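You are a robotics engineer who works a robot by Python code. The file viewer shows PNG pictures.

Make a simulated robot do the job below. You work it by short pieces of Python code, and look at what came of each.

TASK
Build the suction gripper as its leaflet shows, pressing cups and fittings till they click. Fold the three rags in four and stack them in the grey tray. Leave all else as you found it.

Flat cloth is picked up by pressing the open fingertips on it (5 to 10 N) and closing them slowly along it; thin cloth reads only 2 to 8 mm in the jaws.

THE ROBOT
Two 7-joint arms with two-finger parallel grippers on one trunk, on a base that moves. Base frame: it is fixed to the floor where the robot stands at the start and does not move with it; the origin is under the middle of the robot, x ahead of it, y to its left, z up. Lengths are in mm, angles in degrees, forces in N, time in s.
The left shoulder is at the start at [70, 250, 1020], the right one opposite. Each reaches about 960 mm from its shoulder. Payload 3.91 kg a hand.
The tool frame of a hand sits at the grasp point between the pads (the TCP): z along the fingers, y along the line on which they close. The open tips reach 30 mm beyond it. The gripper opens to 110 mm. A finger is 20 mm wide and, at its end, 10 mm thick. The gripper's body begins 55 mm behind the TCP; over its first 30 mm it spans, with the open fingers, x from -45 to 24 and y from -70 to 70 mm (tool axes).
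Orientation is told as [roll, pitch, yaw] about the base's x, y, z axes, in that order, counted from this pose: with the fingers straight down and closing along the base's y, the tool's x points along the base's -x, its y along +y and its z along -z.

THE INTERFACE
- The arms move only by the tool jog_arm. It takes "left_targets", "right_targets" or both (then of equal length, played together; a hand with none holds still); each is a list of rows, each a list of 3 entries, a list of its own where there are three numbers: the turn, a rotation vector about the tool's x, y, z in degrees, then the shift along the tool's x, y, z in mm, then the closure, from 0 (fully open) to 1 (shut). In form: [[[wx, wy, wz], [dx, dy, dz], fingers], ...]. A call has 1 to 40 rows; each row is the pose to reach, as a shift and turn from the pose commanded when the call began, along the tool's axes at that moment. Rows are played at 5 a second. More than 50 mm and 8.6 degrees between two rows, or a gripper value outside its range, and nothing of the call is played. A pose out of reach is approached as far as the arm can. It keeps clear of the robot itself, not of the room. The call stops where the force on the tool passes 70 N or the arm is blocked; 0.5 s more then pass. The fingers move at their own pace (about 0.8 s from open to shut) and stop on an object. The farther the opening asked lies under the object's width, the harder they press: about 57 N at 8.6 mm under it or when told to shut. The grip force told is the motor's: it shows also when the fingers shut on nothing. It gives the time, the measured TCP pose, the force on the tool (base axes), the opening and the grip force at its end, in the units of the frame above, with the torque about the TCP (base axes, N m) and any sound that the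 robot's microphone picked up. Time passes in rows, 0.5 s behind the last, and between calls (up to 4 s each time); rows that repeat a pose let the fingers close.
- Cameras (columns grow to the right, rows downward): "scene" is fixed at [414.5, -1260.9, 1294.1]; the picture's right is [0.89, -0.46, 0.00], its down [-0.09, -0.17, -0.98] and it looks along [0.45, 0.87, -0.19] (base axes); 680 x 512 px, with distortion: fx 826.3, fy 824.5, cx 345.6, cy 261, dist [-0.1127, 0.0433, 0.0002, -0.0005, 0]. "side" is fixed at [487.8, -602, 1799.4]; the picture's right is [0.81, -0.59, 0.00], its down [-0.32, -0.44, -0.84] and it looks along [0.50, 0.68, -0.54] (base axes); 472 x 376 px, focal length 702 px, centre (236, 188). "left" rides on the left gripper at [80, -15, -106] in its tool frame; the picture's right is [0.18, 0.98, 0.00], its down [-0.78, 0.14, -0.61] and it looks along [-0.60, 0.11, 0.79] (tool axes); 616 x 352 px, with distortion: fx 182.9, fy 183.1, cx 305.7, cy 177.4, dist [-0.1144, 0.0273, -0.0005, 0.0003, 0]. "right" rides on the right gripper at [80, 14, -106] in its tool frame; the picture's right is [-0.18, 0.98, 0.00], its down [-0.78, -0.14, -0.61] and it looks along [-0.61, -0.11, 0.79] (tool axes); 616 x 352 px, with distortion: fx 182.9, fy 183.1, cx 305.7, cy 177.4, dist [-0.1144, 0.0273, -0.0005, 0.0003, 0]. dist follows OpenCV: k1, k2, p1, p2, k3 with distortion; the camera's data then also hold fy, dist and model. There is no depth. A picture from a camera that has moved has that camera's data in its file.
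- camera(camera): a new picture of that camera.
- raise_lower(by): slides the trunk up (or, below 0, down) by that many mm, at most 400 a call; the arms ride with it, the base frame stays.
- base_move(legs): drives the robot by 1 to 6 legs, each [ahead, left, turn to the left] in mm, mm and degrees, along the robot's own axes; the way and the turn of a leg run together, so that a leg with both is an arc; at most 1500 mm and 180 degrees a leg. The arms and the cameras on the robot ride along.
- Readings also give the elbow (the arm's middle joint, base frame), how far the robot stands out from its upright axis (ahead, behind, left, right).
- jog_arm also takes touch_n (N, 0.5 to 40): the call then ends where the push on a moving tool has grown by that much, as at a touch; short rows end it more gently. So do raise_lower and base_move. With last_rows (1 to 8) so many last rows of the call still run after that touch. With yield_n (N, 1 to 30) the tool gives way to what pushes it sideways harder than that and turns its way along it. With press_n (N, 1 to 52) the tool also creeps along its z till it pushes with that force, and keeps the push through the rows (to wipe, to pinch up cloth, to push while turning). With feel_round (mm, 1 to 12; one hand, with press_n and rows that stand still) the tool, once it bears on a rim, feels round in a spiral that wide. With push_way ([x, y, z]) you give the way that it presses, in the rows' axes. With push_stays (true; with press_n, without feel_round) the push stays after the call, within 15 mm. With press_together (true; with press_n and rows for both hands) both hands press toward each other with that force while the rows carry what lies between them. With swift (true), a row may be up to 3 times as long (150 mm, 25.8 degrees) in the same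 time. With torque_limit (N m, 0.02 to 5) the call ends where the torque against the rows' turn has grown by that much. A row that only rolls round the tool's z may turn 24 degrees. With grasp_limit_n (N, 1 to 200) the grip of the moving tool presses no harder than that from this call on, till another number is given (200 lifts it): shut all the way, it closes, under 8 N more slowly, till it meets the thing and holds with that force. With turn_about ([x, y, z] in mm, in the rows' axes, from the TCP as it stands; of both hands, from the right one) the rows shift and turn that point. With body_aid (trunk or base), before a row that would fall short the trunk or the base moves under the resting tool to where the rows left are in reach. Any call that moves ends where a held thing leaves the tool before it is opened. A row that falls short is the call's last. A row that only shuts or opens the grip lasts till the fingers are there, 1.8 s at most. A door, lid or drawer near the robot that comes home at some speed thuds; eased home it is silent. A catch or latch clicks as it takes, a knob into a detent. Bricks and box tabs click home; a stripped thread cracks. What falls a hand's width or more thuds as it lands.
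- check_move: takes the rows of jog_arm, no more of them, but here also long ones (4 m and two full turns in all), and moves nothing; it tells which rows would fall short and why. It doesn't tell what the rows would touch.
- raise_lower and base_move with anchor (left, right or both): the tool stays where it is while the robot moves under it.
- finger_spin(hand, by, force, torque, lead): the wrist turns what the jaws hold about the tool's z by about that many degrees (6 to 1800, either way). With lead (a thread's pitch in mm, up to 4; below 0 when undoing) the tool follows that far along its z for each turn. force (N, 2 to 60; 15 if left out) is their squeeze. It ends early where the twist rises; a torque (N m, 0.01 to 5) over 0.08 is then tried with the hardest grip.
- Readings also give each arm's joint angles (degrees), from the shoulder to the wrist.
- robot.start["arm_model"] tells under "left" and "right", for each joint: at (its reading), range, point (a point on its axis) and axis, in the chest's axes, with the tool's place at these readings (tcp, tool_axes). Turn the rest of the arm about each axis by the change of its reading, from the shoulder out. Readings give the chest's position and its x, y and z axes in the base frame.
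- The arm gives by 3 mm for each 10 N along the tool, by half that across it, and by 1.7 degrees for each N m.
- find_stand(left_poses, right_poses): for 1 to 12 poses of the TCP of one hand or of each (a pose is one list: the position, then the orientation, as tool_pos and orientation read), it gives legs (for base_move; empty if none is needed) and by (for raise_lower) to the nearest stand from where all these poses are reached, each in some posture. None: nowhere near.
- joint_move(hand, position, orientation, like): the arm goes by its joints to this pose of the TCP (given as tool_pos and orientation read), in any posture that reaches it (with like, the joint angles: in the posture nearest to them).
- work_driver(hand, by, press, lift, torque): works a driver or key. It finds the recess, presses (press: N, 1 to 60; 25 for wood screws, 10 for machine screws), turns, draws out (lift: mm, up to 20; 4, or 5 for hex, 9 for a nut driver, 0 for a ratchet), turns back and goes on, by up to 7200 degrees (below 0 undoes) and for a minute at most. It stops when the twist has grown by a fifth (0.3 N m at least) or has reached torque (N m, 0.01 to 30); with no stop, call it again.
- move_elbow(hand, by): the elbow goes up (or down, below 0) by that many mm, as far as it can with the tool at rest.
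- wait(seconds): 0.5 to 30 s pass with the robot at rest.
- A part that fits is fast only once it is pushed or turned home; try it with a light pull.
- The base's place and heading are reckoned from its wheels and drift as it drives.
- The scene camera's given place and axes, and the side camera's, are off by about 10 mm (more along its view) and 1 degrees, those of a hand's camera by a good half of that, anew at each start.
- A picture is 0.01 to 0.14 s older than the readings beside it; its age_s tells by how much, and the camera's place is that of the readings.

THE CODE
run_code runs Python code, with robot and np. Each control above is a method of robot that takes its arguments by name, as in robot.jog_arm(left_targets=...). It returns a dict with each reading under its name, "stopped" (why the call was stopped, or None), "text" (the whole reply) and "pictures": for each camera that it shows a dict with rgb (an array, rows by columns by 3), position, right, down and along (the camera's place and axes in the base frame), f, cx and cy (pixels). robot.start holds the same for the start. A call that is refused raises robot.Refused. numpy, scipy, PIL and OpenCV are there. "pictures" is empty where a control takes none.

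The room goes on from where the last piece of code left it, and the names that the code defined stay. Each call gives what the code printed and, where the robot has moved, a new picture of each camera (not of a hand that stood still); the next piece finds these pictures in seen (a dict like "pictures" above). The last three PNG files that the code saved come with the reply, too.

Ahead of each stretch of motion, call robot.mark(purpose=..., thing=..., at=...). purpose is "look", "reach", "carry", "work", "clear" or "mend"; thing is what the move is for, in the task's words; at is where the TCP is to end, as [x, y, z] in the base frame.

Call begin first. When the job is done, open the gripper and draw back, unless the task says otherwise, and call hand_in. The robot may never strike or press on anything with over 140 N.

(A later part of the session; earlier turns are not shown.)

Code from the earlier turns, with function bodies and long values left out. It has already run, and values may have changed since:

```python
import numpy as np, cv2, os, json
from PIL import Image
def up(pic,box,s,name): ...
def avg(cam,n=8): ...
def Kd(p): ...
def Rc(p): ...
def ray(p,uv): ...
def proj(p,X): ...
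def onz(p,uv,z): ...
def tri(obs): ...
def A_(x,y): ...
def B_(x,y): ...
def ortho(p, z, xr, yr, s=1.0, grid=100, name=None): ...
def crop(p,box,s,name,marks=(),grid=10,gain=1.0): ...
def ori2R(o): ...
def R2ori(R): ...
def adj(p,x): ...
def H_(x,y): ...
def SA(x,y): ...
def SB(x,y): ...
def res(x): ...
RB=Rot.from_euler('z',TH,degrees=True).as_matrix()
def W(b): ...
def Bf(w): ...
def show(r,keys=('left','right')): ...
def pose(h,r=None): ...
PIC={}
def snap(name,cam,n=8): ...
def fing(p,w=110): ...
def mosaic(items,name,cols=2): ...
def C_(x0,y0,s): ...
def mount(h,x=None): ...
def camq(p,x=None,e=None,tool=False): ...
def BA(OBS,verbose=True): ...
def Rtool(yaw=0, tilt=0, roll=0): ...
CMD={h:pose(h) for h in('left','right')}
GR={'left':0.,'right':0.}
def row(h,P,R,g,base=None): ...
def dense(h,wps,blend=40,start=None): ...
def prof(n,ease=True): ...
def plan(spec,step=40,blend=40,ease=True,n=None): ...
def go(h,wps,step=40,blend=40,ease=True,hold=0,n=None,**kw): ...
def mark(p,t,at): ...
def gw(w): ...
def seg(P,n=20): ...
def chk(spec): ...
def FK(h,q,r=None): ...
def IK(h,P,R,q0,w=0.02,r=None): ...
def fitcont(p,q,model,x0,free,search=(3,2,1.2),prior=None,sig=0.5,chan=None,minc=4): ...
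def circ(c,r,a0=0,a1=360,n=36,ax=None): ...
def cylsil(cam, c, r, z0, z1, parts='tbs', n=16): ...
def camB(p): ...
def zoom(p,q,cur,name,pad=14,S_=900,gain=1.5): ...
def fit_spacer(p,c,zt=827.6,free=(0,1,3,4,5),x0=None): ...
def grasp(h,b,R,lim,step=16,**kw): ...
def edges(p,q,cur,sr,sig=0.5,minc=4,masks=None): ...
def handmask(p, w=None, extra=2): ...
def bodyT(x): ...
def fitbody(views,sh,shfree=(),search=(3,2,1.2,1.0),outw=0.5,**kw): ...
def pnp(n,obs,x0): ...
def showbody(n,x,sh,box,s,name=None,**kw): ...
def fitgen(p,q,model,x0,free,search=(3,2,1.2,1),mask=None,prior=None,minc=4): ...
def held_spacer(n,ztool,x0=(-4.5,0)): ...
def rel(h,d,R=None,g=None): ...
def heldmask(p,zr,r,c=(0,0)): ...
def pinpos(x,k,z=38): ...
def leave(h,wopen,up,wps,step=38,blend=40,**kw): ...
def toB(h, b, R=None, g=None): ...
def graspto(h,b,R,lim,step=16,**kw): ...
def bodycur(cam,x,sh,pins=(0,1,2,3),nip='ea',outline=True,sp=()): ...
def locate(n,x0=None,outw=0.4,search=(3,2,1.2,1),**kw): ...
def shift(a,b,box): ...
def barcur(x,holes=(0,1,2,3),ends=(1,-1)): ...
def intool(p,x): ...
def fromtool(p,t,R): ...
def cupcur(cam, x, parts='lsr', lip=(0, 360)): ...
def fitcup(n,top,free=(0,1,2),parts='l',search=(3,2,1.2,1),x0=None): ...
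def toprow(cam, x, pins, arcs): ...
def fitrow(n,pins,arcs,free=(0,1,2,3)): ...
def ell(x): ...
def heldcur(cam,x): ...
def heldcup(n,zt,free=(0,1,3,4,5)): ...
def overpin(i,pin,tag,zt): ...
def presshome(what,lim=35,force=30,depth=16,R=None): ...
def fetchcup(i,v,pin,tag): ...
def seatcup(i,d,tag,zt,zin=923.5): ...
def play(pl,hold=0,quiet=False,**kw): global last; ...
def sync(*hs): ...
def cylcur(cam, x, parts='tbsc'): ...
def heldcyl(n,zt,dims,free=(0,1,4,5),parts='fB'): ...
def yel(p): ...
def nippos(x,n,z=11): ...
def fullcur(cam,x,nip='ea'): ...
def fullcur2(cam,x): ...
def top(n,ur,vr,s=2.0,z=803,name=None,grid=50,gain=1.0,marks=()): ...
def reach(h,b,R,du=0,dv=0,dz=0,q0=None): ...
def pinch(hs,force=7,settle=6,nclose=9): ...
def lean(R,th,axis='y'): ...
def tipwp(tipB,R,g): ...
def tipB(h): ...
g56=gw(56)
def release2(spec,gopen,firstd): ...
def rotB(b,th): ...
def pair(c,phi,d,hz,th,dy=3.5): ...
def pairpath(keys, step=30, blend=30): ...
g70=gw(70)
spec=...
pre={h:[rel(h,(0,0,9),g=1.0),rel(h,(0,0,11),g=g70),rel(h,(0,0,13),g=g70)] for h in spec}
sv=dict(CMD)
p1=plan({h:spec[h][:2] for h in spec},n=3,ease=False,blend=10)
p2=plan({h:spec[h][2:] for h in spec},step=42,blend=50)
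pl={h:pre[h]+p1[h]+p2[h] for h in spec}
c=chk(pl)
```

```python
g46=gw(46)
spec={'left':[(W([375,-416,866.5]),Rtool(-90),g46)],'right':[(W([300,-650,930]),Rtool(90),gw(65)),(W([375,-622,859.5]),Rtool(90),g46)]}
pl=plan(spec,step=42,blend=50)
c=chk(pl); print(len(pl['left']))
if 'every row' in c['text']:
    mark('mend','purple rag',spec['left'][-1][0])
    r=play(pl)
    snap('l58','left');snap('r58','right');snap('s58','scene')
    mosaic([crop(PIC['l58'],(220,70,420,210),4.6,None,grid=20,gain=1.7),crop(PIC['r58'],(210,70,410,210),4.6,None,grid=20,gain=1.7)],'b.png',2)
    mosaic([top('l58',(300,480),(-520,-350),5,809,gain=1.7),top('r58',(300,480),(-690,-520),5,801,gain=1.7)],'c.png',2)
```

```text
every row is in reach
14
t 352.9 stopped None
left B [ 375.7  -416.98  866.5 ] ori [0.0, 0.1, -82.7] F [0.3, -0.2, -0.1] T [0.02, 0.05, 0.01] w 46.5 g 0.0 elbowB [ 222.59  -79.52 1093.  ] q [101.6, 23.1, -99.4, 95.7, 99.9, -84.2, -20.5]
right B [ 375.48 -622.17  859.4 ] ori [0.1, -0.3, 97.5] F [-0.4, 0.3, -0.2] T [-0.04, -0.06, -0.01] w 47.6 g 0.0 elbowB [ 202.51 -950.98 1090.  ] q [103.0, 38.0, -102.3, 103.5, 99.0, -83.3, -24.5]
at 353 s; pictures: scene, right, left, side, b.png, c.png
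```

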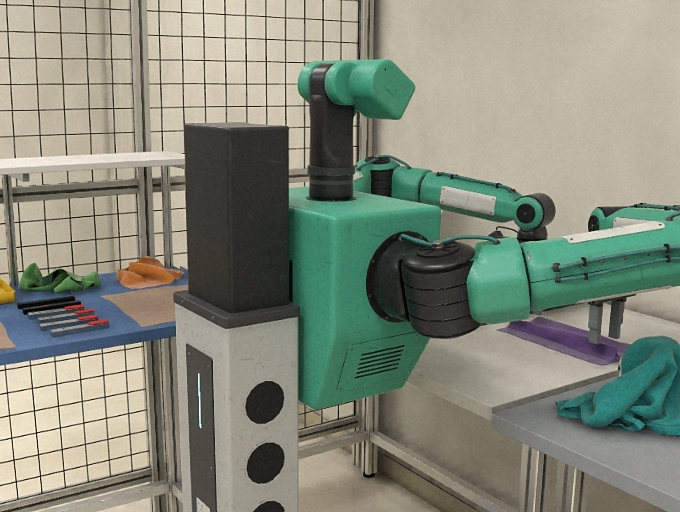

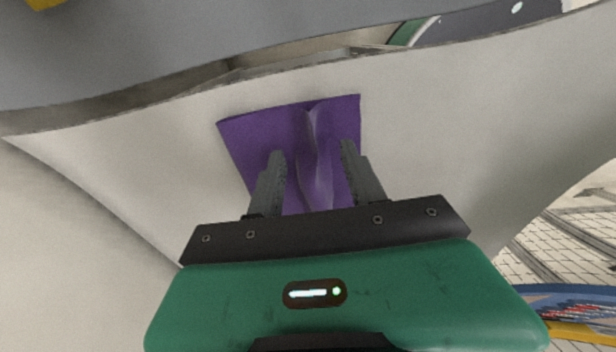

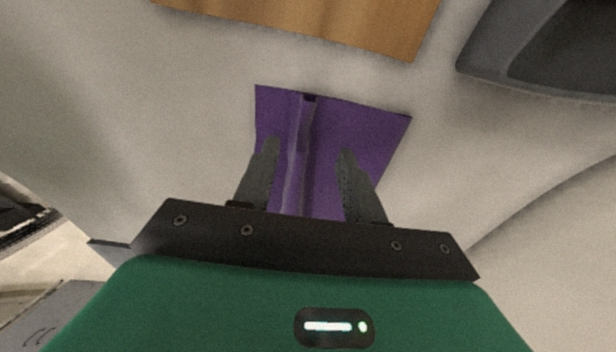

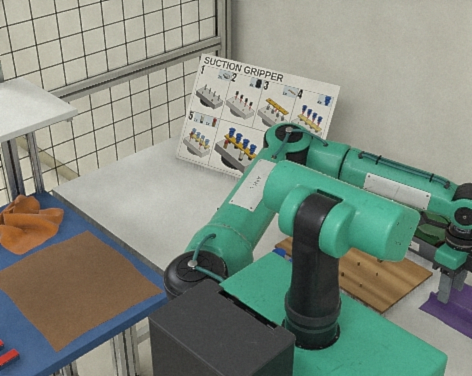

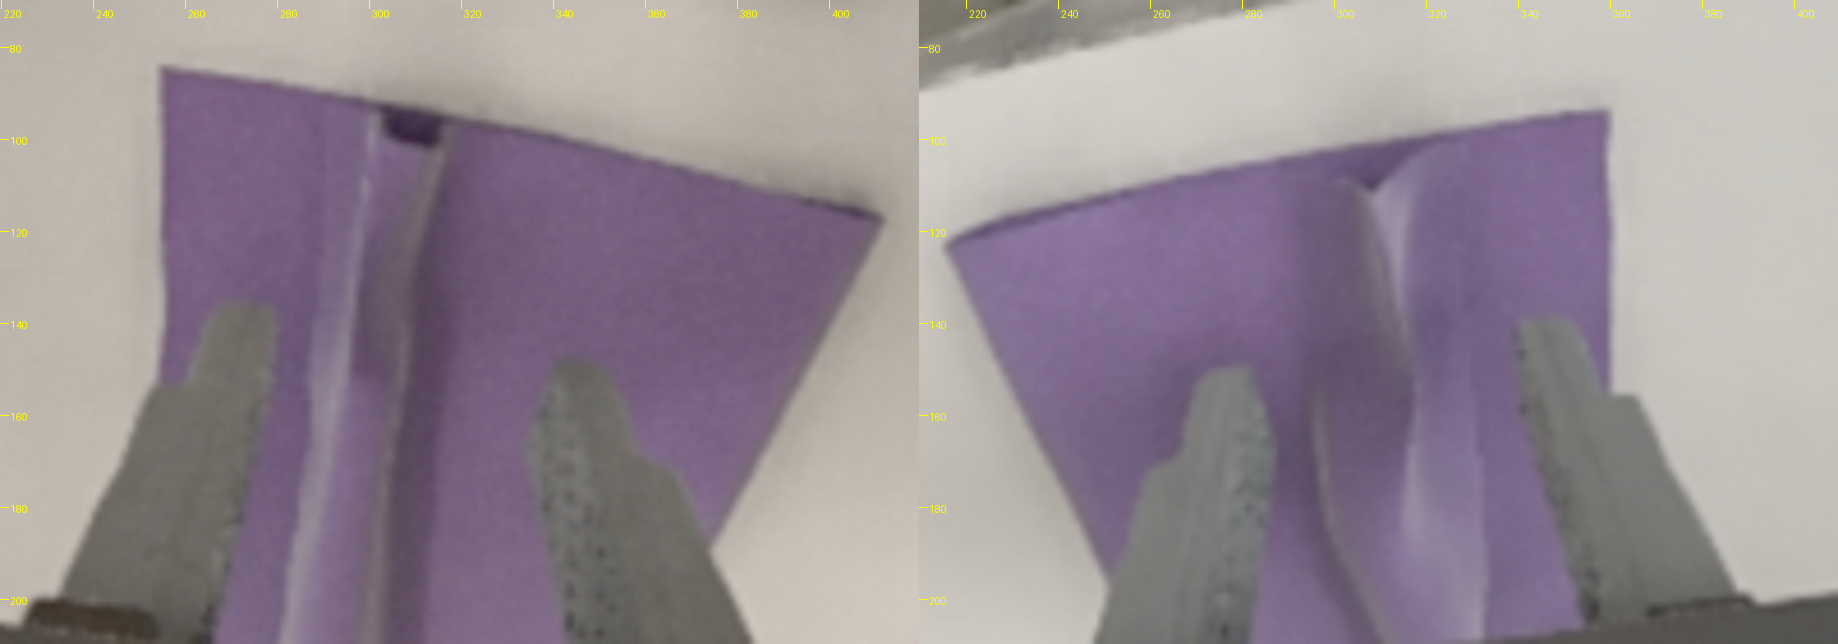

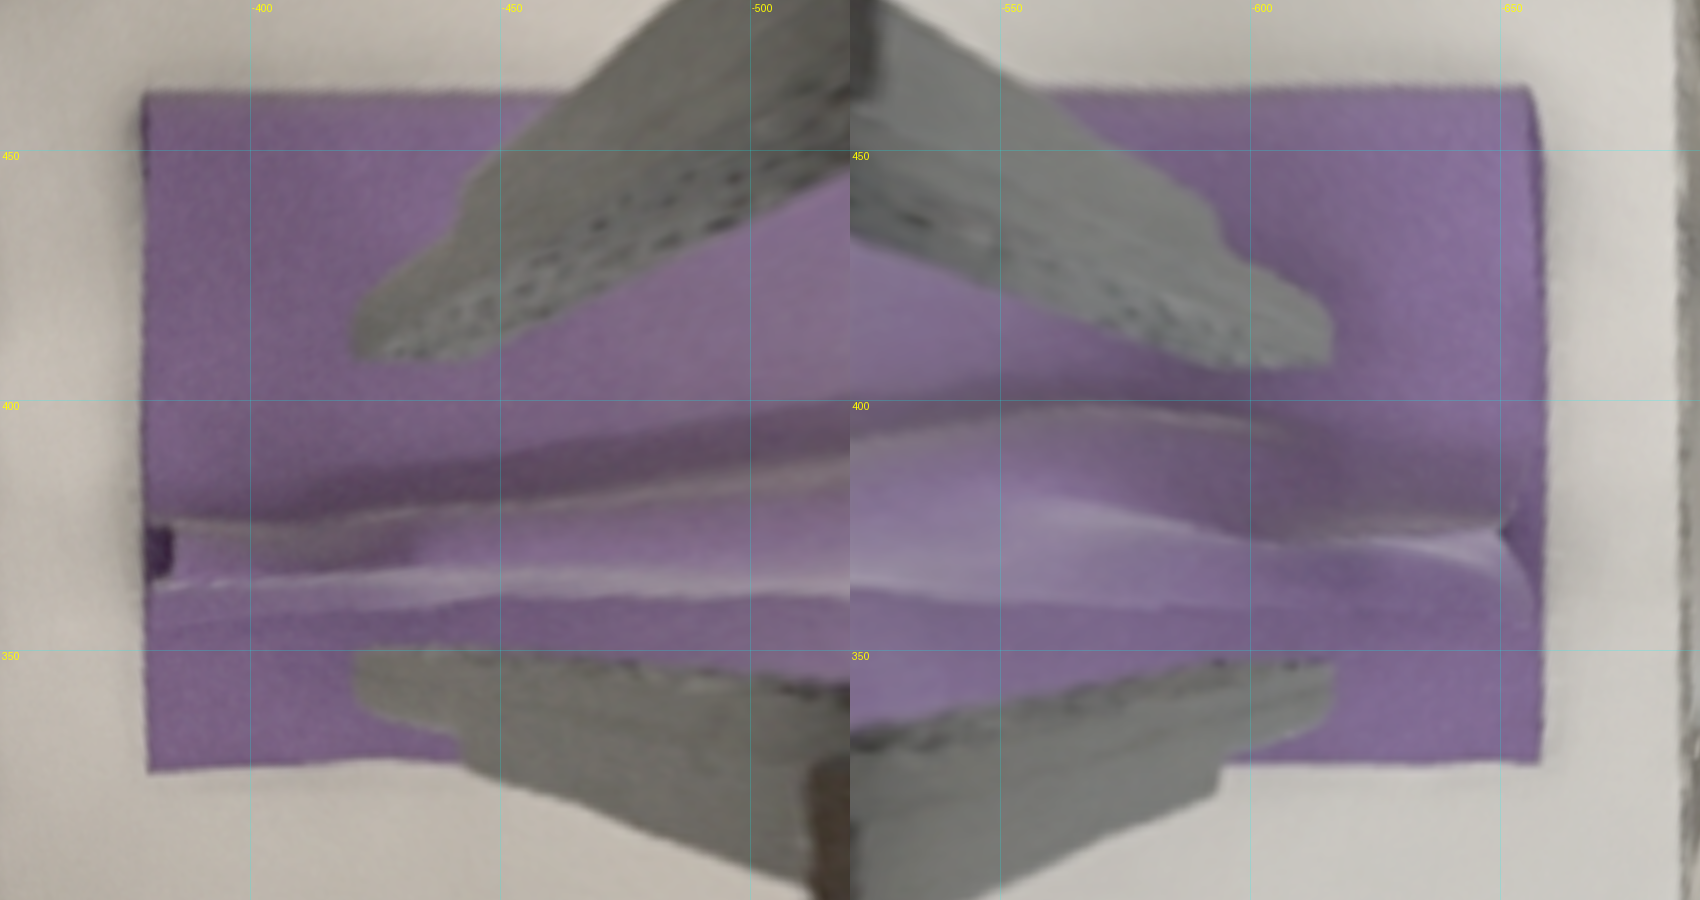

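```python
spec={h:[rel(h,(2,0,-14)),rel(h,(12,0,-19.5)),rel(h,(19,0,-25))] for h in('left','right')}
mark('mend','purple rag',spec['left'][-1][0])
r=play(plan(spec,step=8,blend=4),quiet=True)
r=play({h:[rel(h,(0,0,0))]*4 for h in('left','right')},press_n=4)
snap('l59','left',6);snap('r59','right',6)
mosaic([crop(PIC['l59'],(200,80,420,220),4.2,None,grid=20,gain=1.7),crop(PIC['r59'],(200,80,420,220),4.2,None,grid=20,gain=1.7)],'d.png',2)
mosaic([top('l59',(300,480),(-520,-350),5,809,gain=1.7),top('r59',(300,480),(-690,-520),5,801,gain=1.7)],'e.png',2)
```

```text
t 356.0 stopped None
left B [ 394.79 -416.67  837.6 ] ori [0.1, 0.1, -82.6] F [-0.8, -0.4, 5.7] T [0.04, -0.03, 0.02] w 46.5 g 0.1 elbowB [ 228.97  -87.29 1078.  ] q [99.2, 21.9, -101.1, 92.1, 98.0, -82.1, -22.9]
right B [ 393.99 -621.68  829.4 ] ori [-0.2, -0.1, 97.5] F [0.3, -0.1, 4.2] T [-0.05, 0.02, 0.0] w 46.5 g 0.2 elbowB [ 210.61 -941.92 1074.3 ] q [99.9, 36.6, -103.1, 100.1, 96.3, -81.4, -26.4]
at 356 s; pictures: scene, right, left, side, d.png, e.png
```

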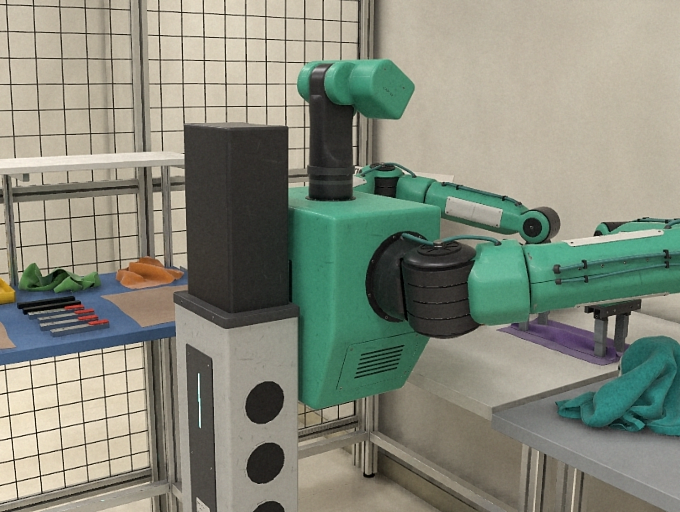

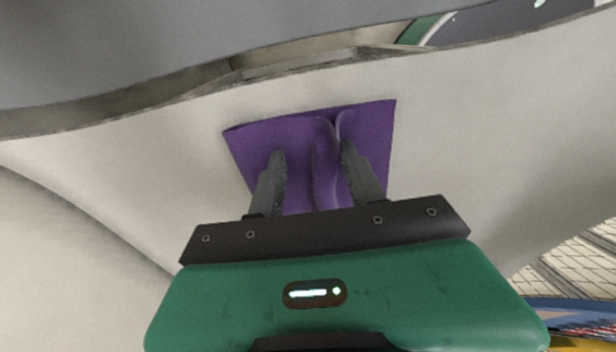

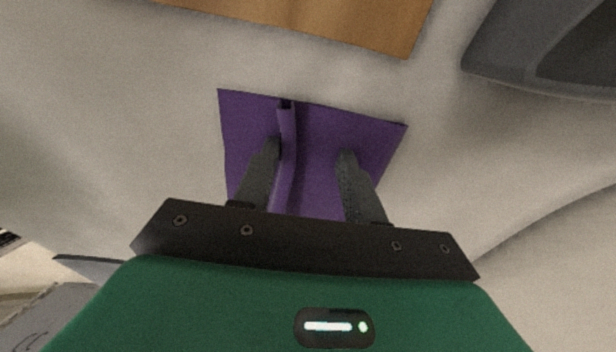

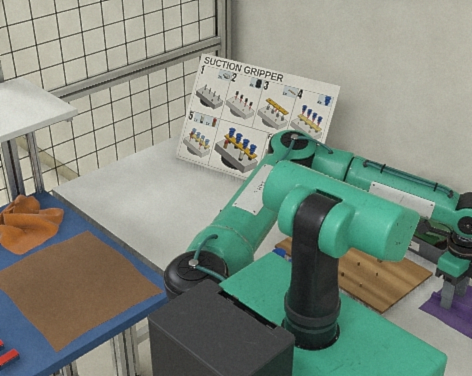

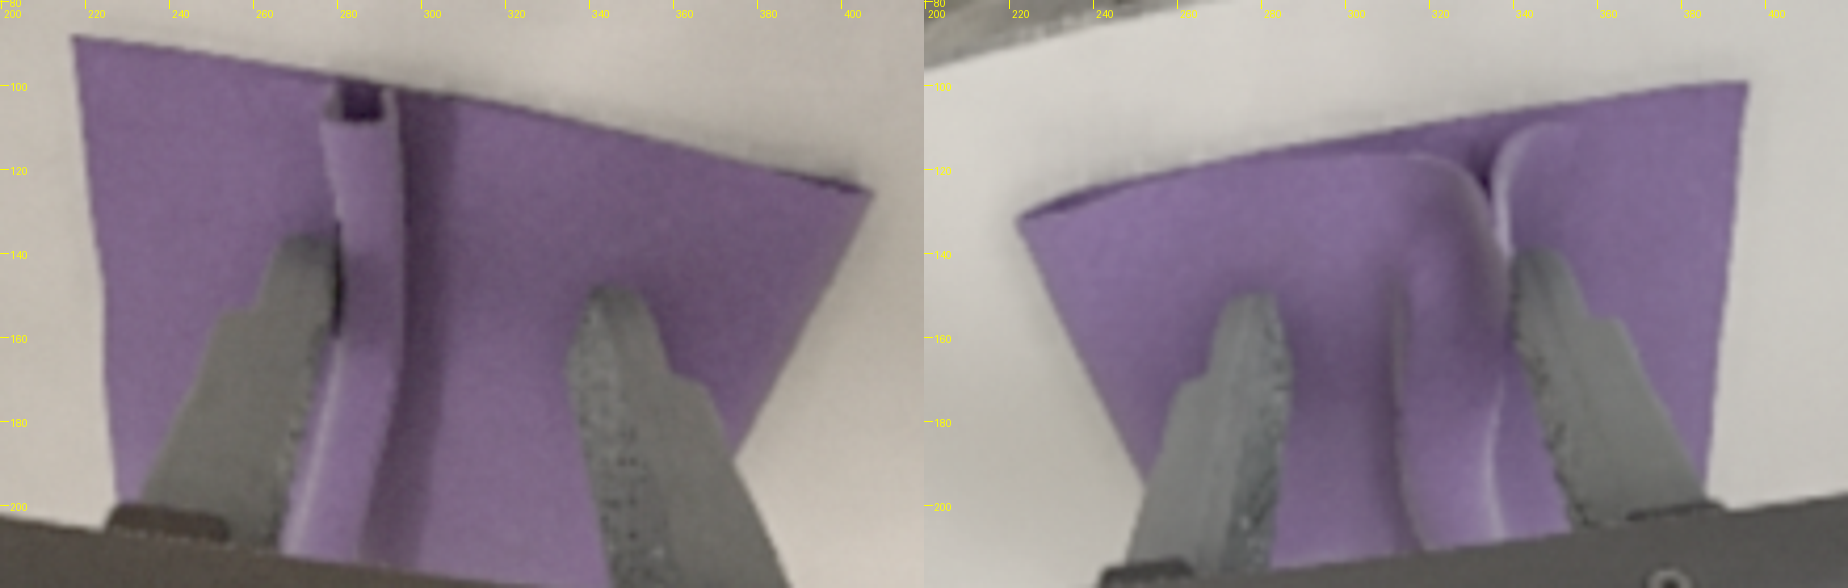

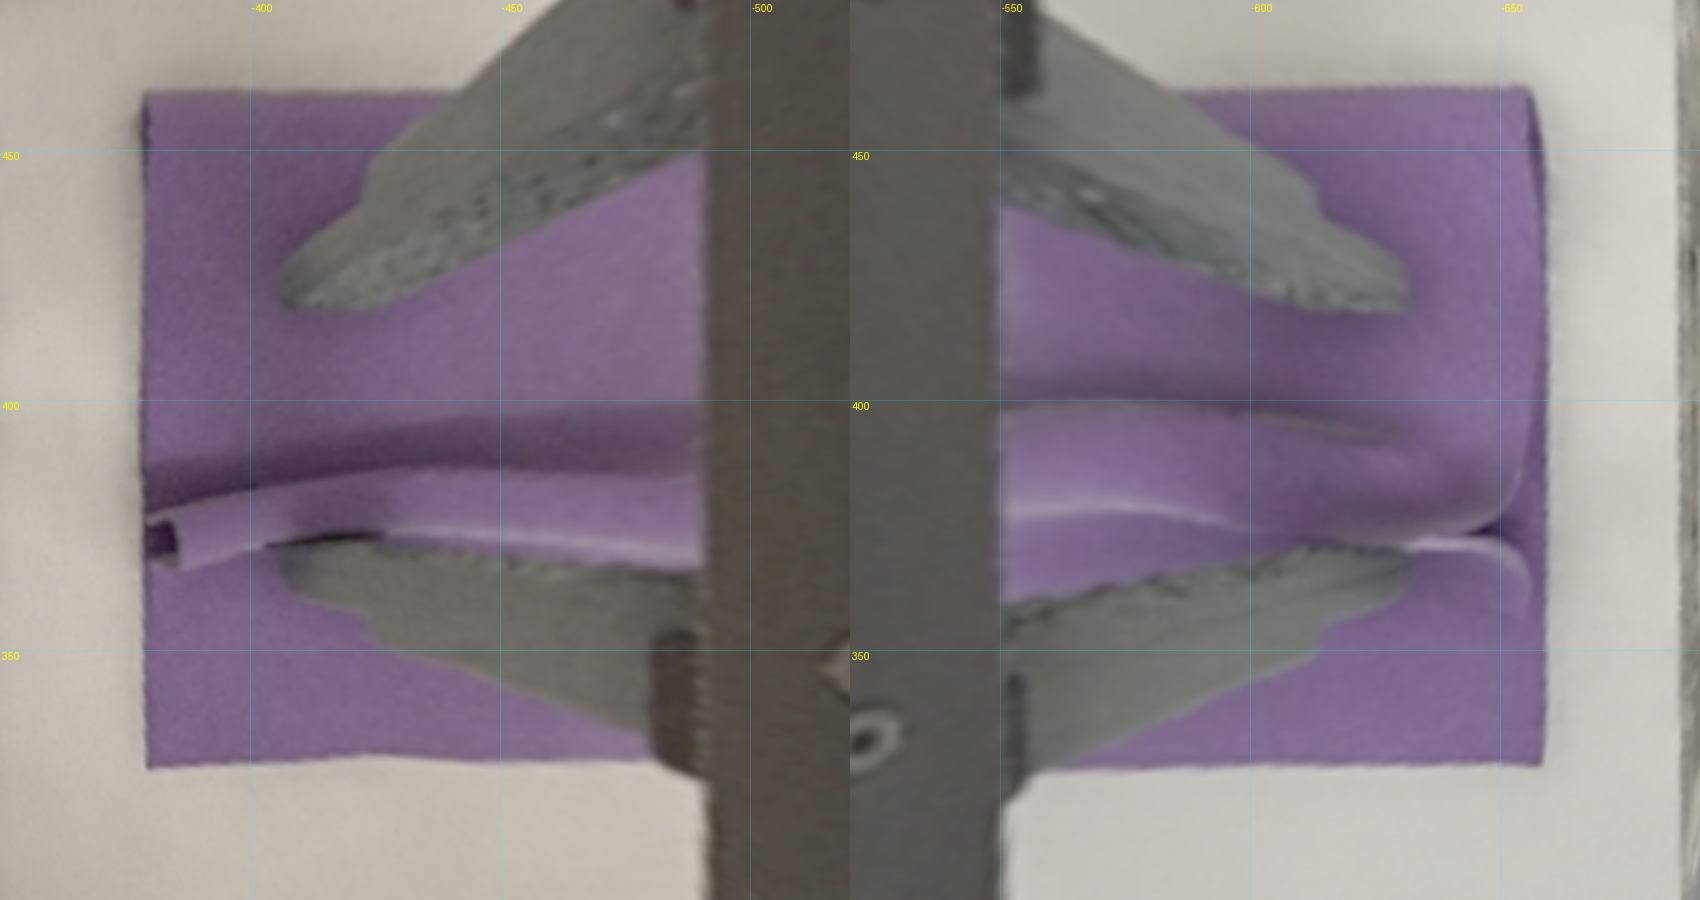

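```python
snap('l59','left',30);snap('r59','right',30)
def enh(p,box,s):
    x0,y0,x1,y1=box; a=p['rgb'][y0:y1,x0:x1].astype(np.float32).mean(2)
    m=np.median(a); a=np.clip((a-m)*7+128,0,255).astype(np.uint8)
    return Image.fromarray(a).resize(((x1-x0)*s,(y1-y0)*s),Image.BICUBIC).convert('RGB')
mosaic([enh(PIC['l59'],(235,85,325,175),10),enh(PIC['r59'],(300,95,390,185),10)],'a.png',2)
mosaic([enh(PIC['l58'],(255,80,345,170),10),enh(PIC['r58'],(275,85,365,175),10)],'b.png',2)
```

```text
at 356 s; pictures: a.png, b.png
```

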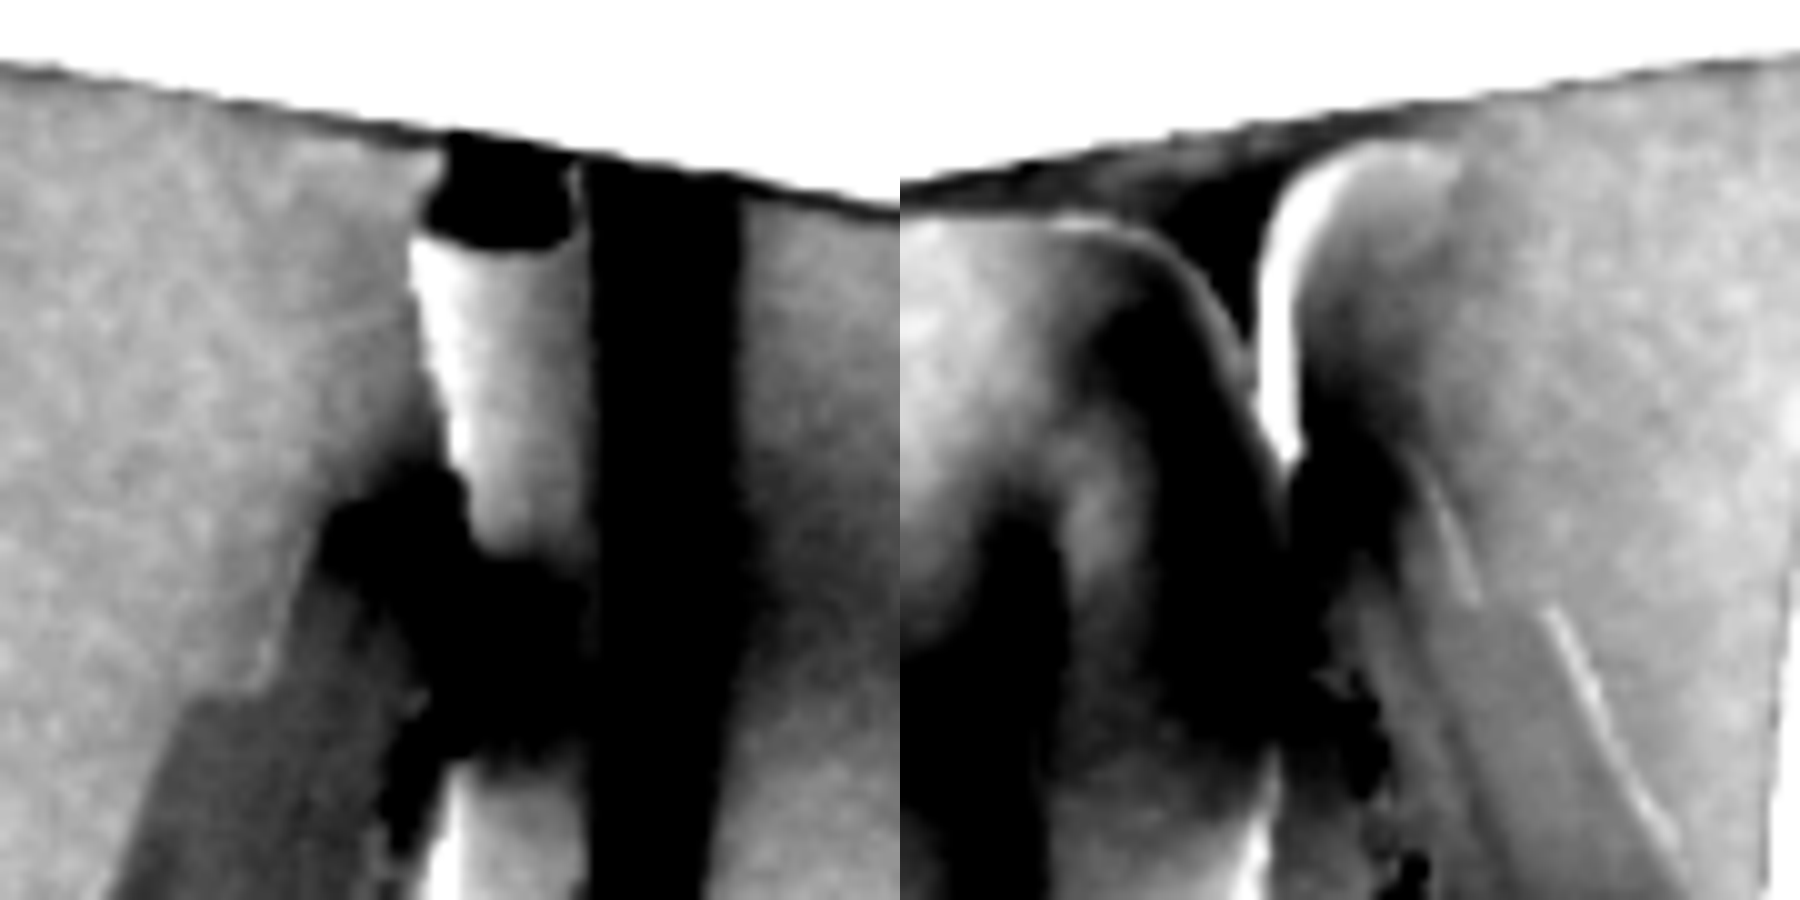

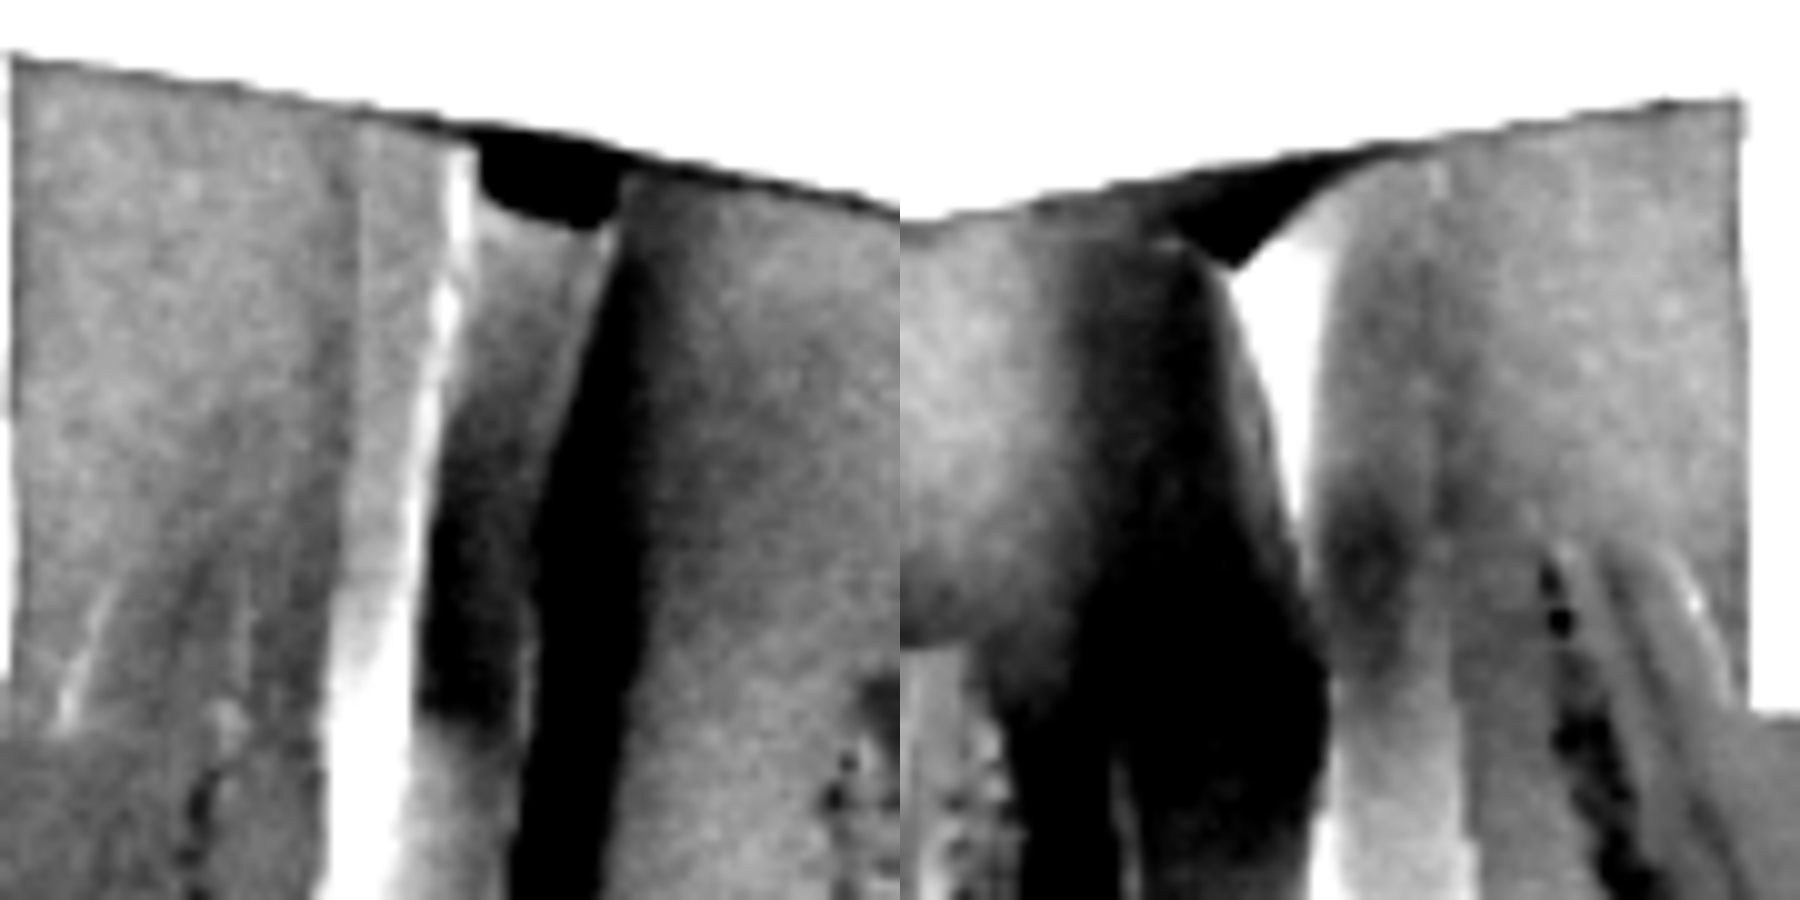

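```python
N=5
pl={h:[rel(h,(-16.5*(k+1)/N,0,0),g=gw(46.5+33*(k+1)/N)) for k in range(N)] for h in('left','right')}
mark('mend','purple rag',pl['left'][-1][0])
r=play(pl,press_n=4)
snap('l60','left',12);snap('r60','right',12);snap('s60','scene',6)
mosaic([crop(PIC['l60'],(200,80,420,220),4.2,None,grid=20,gain=1.7),crop(PIC['r60'],(200,80,420,220),4.2,None,grid=20,gain=1.7)],'c.png',2)
mosaic([top('l60',(300,480),(-520,-350),5,809,gain=1.7),top('r60',(300,480),(-690,-520),5,801,gain=1.7)],'d.png',2)
crop(PIC['s60'],(480,280,660,390),6,'e.png',grid=50,gain=1.3)
```

```text
t 357.7 stopped None
left B [ 378.49 -416.42  837.5 ] ori [0.3, 0.1, -82.6] F [1.1, 0.8, 4.4] T [0.01, 0.1, -0.02] w 79.8 g 0.1 elbowB [ 225.66  -79.91 1079.  ] q [99.4, 22.9, -100.9, 95.6, 97.4, -81.9, -20.3]
right B [ 378.11 -622.1   829.3 ] ori [0.1, -0.4, 97.4] F [0.8, 0.3, 4.2] T [-0.03, -0.02, -0.01] w 79.8 g 0.0 elbowB [ 206.74 -949.4  1073.  ] q [99.9, 37.8, -102.8, 103.1, 96.2, -81.4, -24.4]
at 358 s; pictures: scene, right, left, side, c.png, d.png, e.png
```

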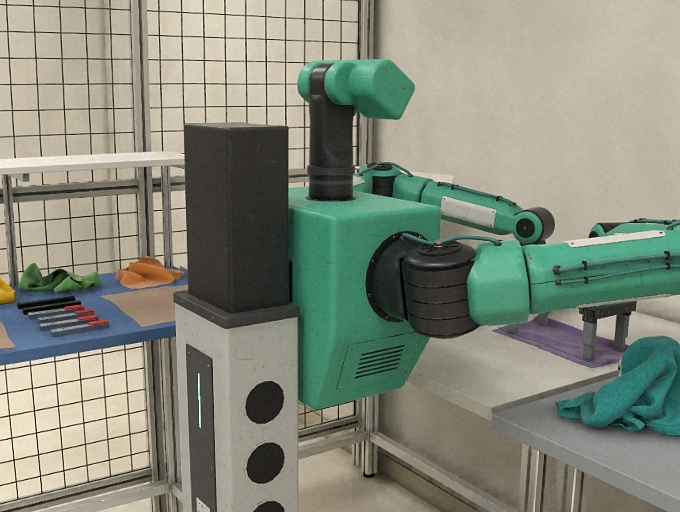

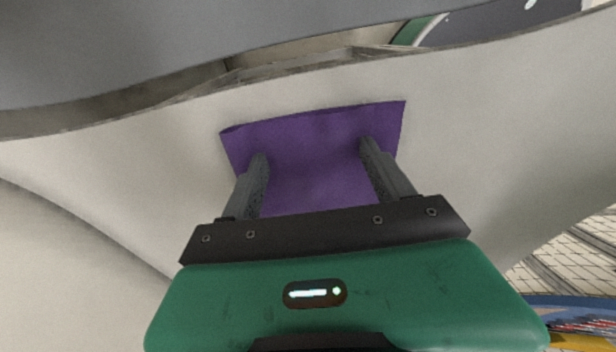

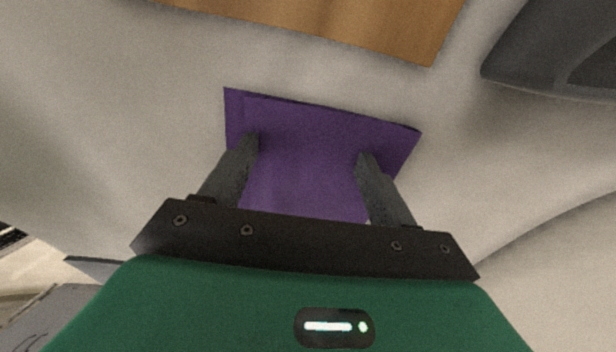

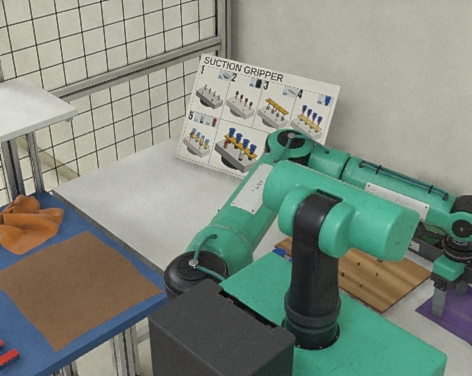

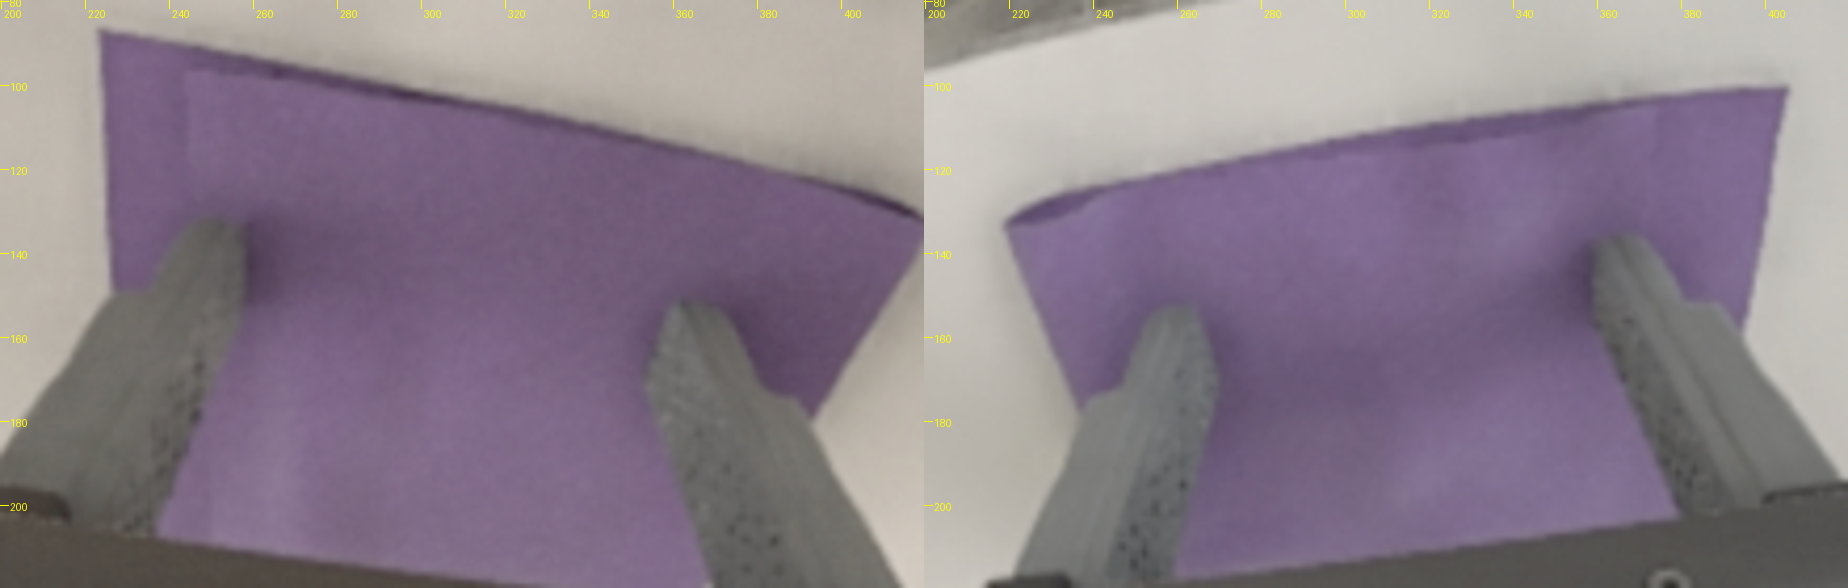

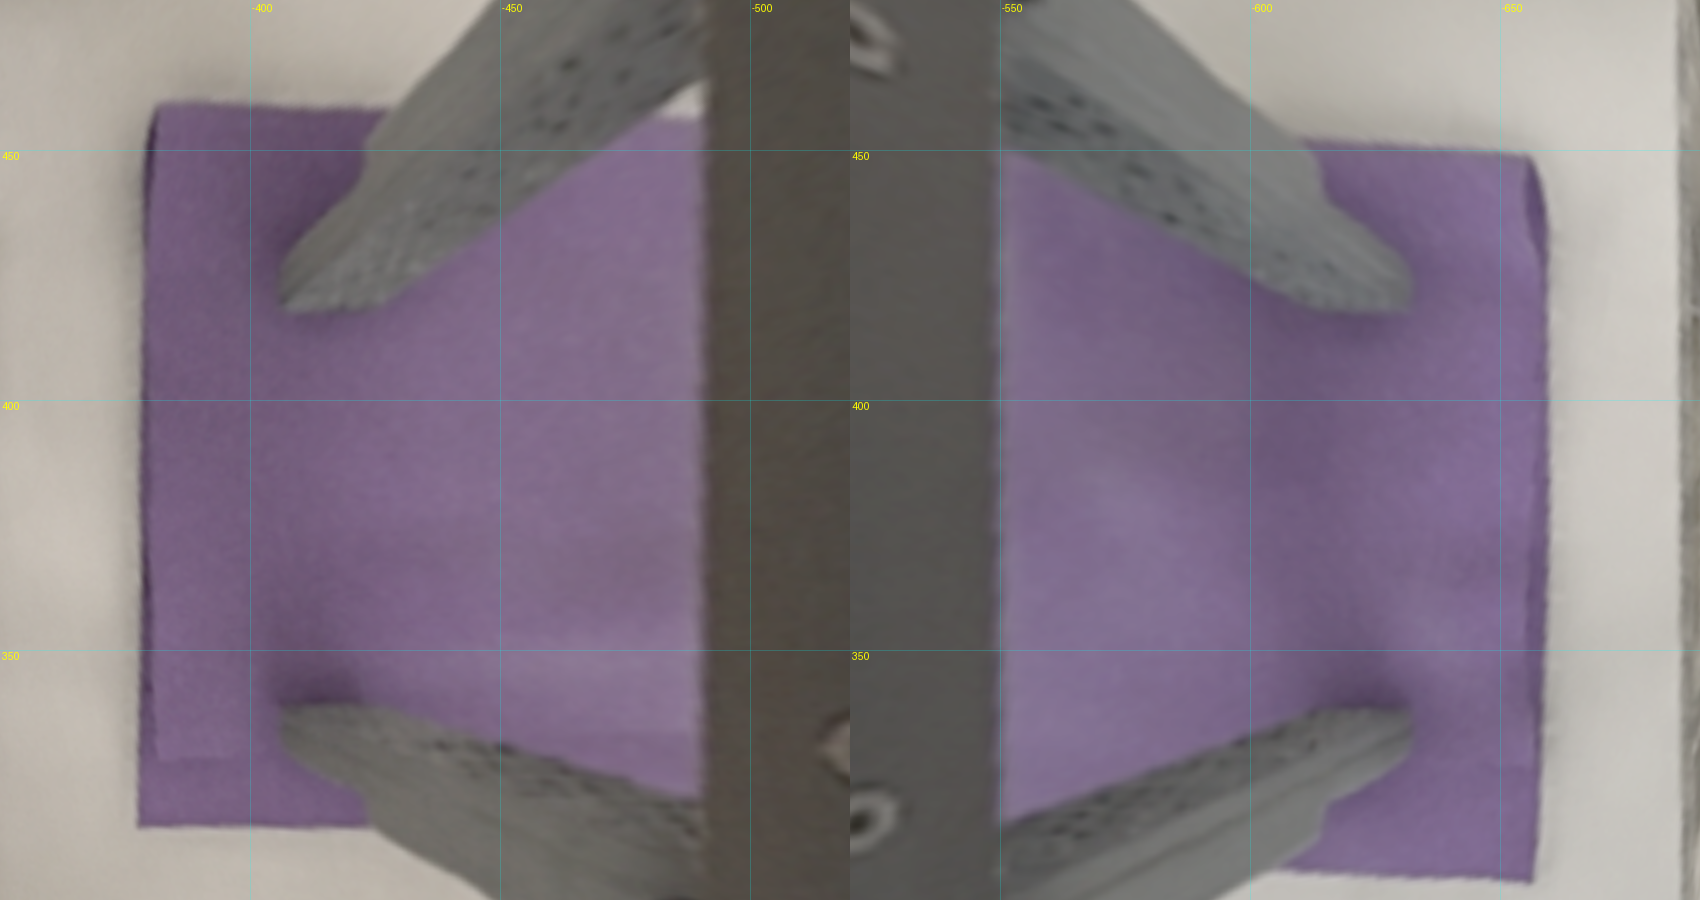

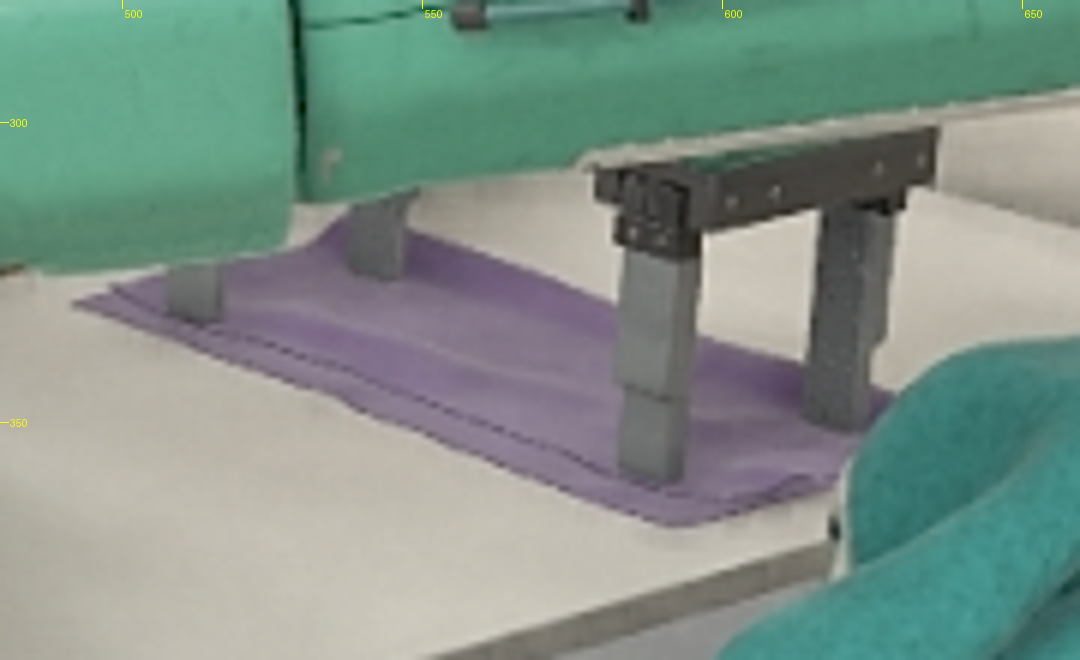

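```python
spec={'left':[rel('left',(0,0,45)),(W([386,-517,905]),Rtool(-2),g56)],
      'right':[rel('right',(0,0,45)),(W([300,-680,950]),Rtool(90),gw(95)),(W([170,-690,1010]),Rtool(90),0.0)]}
pl=plan(spec,step=42,blend=25)
c=chk(pl); print(len(pl['left']),[round(np.linalg.norm(a[0]-b[0])) for a,b in zip(pl['left'],pl['right'])])
if 'every row' in c['text']:
    mark('reach','purple rag',W([386,-517,838]))
    r=play(pl)
    snap('l61','left');snap('s61','scene')
    mosaic([top('l61',(280,520),(-700,-340),2.7,807,gain=1.5),crop(PIC['s61'],(480,280,660,390),5.5,None,grid=50,gain=1.3)],'a.png',2)
```

```text
every row is in reach
15 [206, 205, 201, 204, 210, 217, 226, 234, 241, 248, 257, 267, 280, 290, 296]
t 362.2 stopped None
left B [ 385.83 -517.13  903.6 ] ori [0.4, 0.0, 5.5] F [0.5, 0.2, 0.0] T [-0.02, 0.08, -0.01] w 54.9 g 0.1 elbowB [ 238.55 -178.2  1138.  ] q [107.8, 8.5, -102.8, 83.6, 108.5, -82.7, 68.3]
right B [ 170.21 -690.38 1008.7 ] ori [-0.2, -0.2, 97.4] F [0.0, -0.1, -0.4] T [0.02, 0.0, 0.0] w 108.9 g 0.0 elbowB [   85.33 -1047.15  1146.1 ] q [122.1, 56.9, -90.4, 133.2, 120.7, -96.7, -10.2]
at 362 s; pictures: scene, right, left, side, a.png
```

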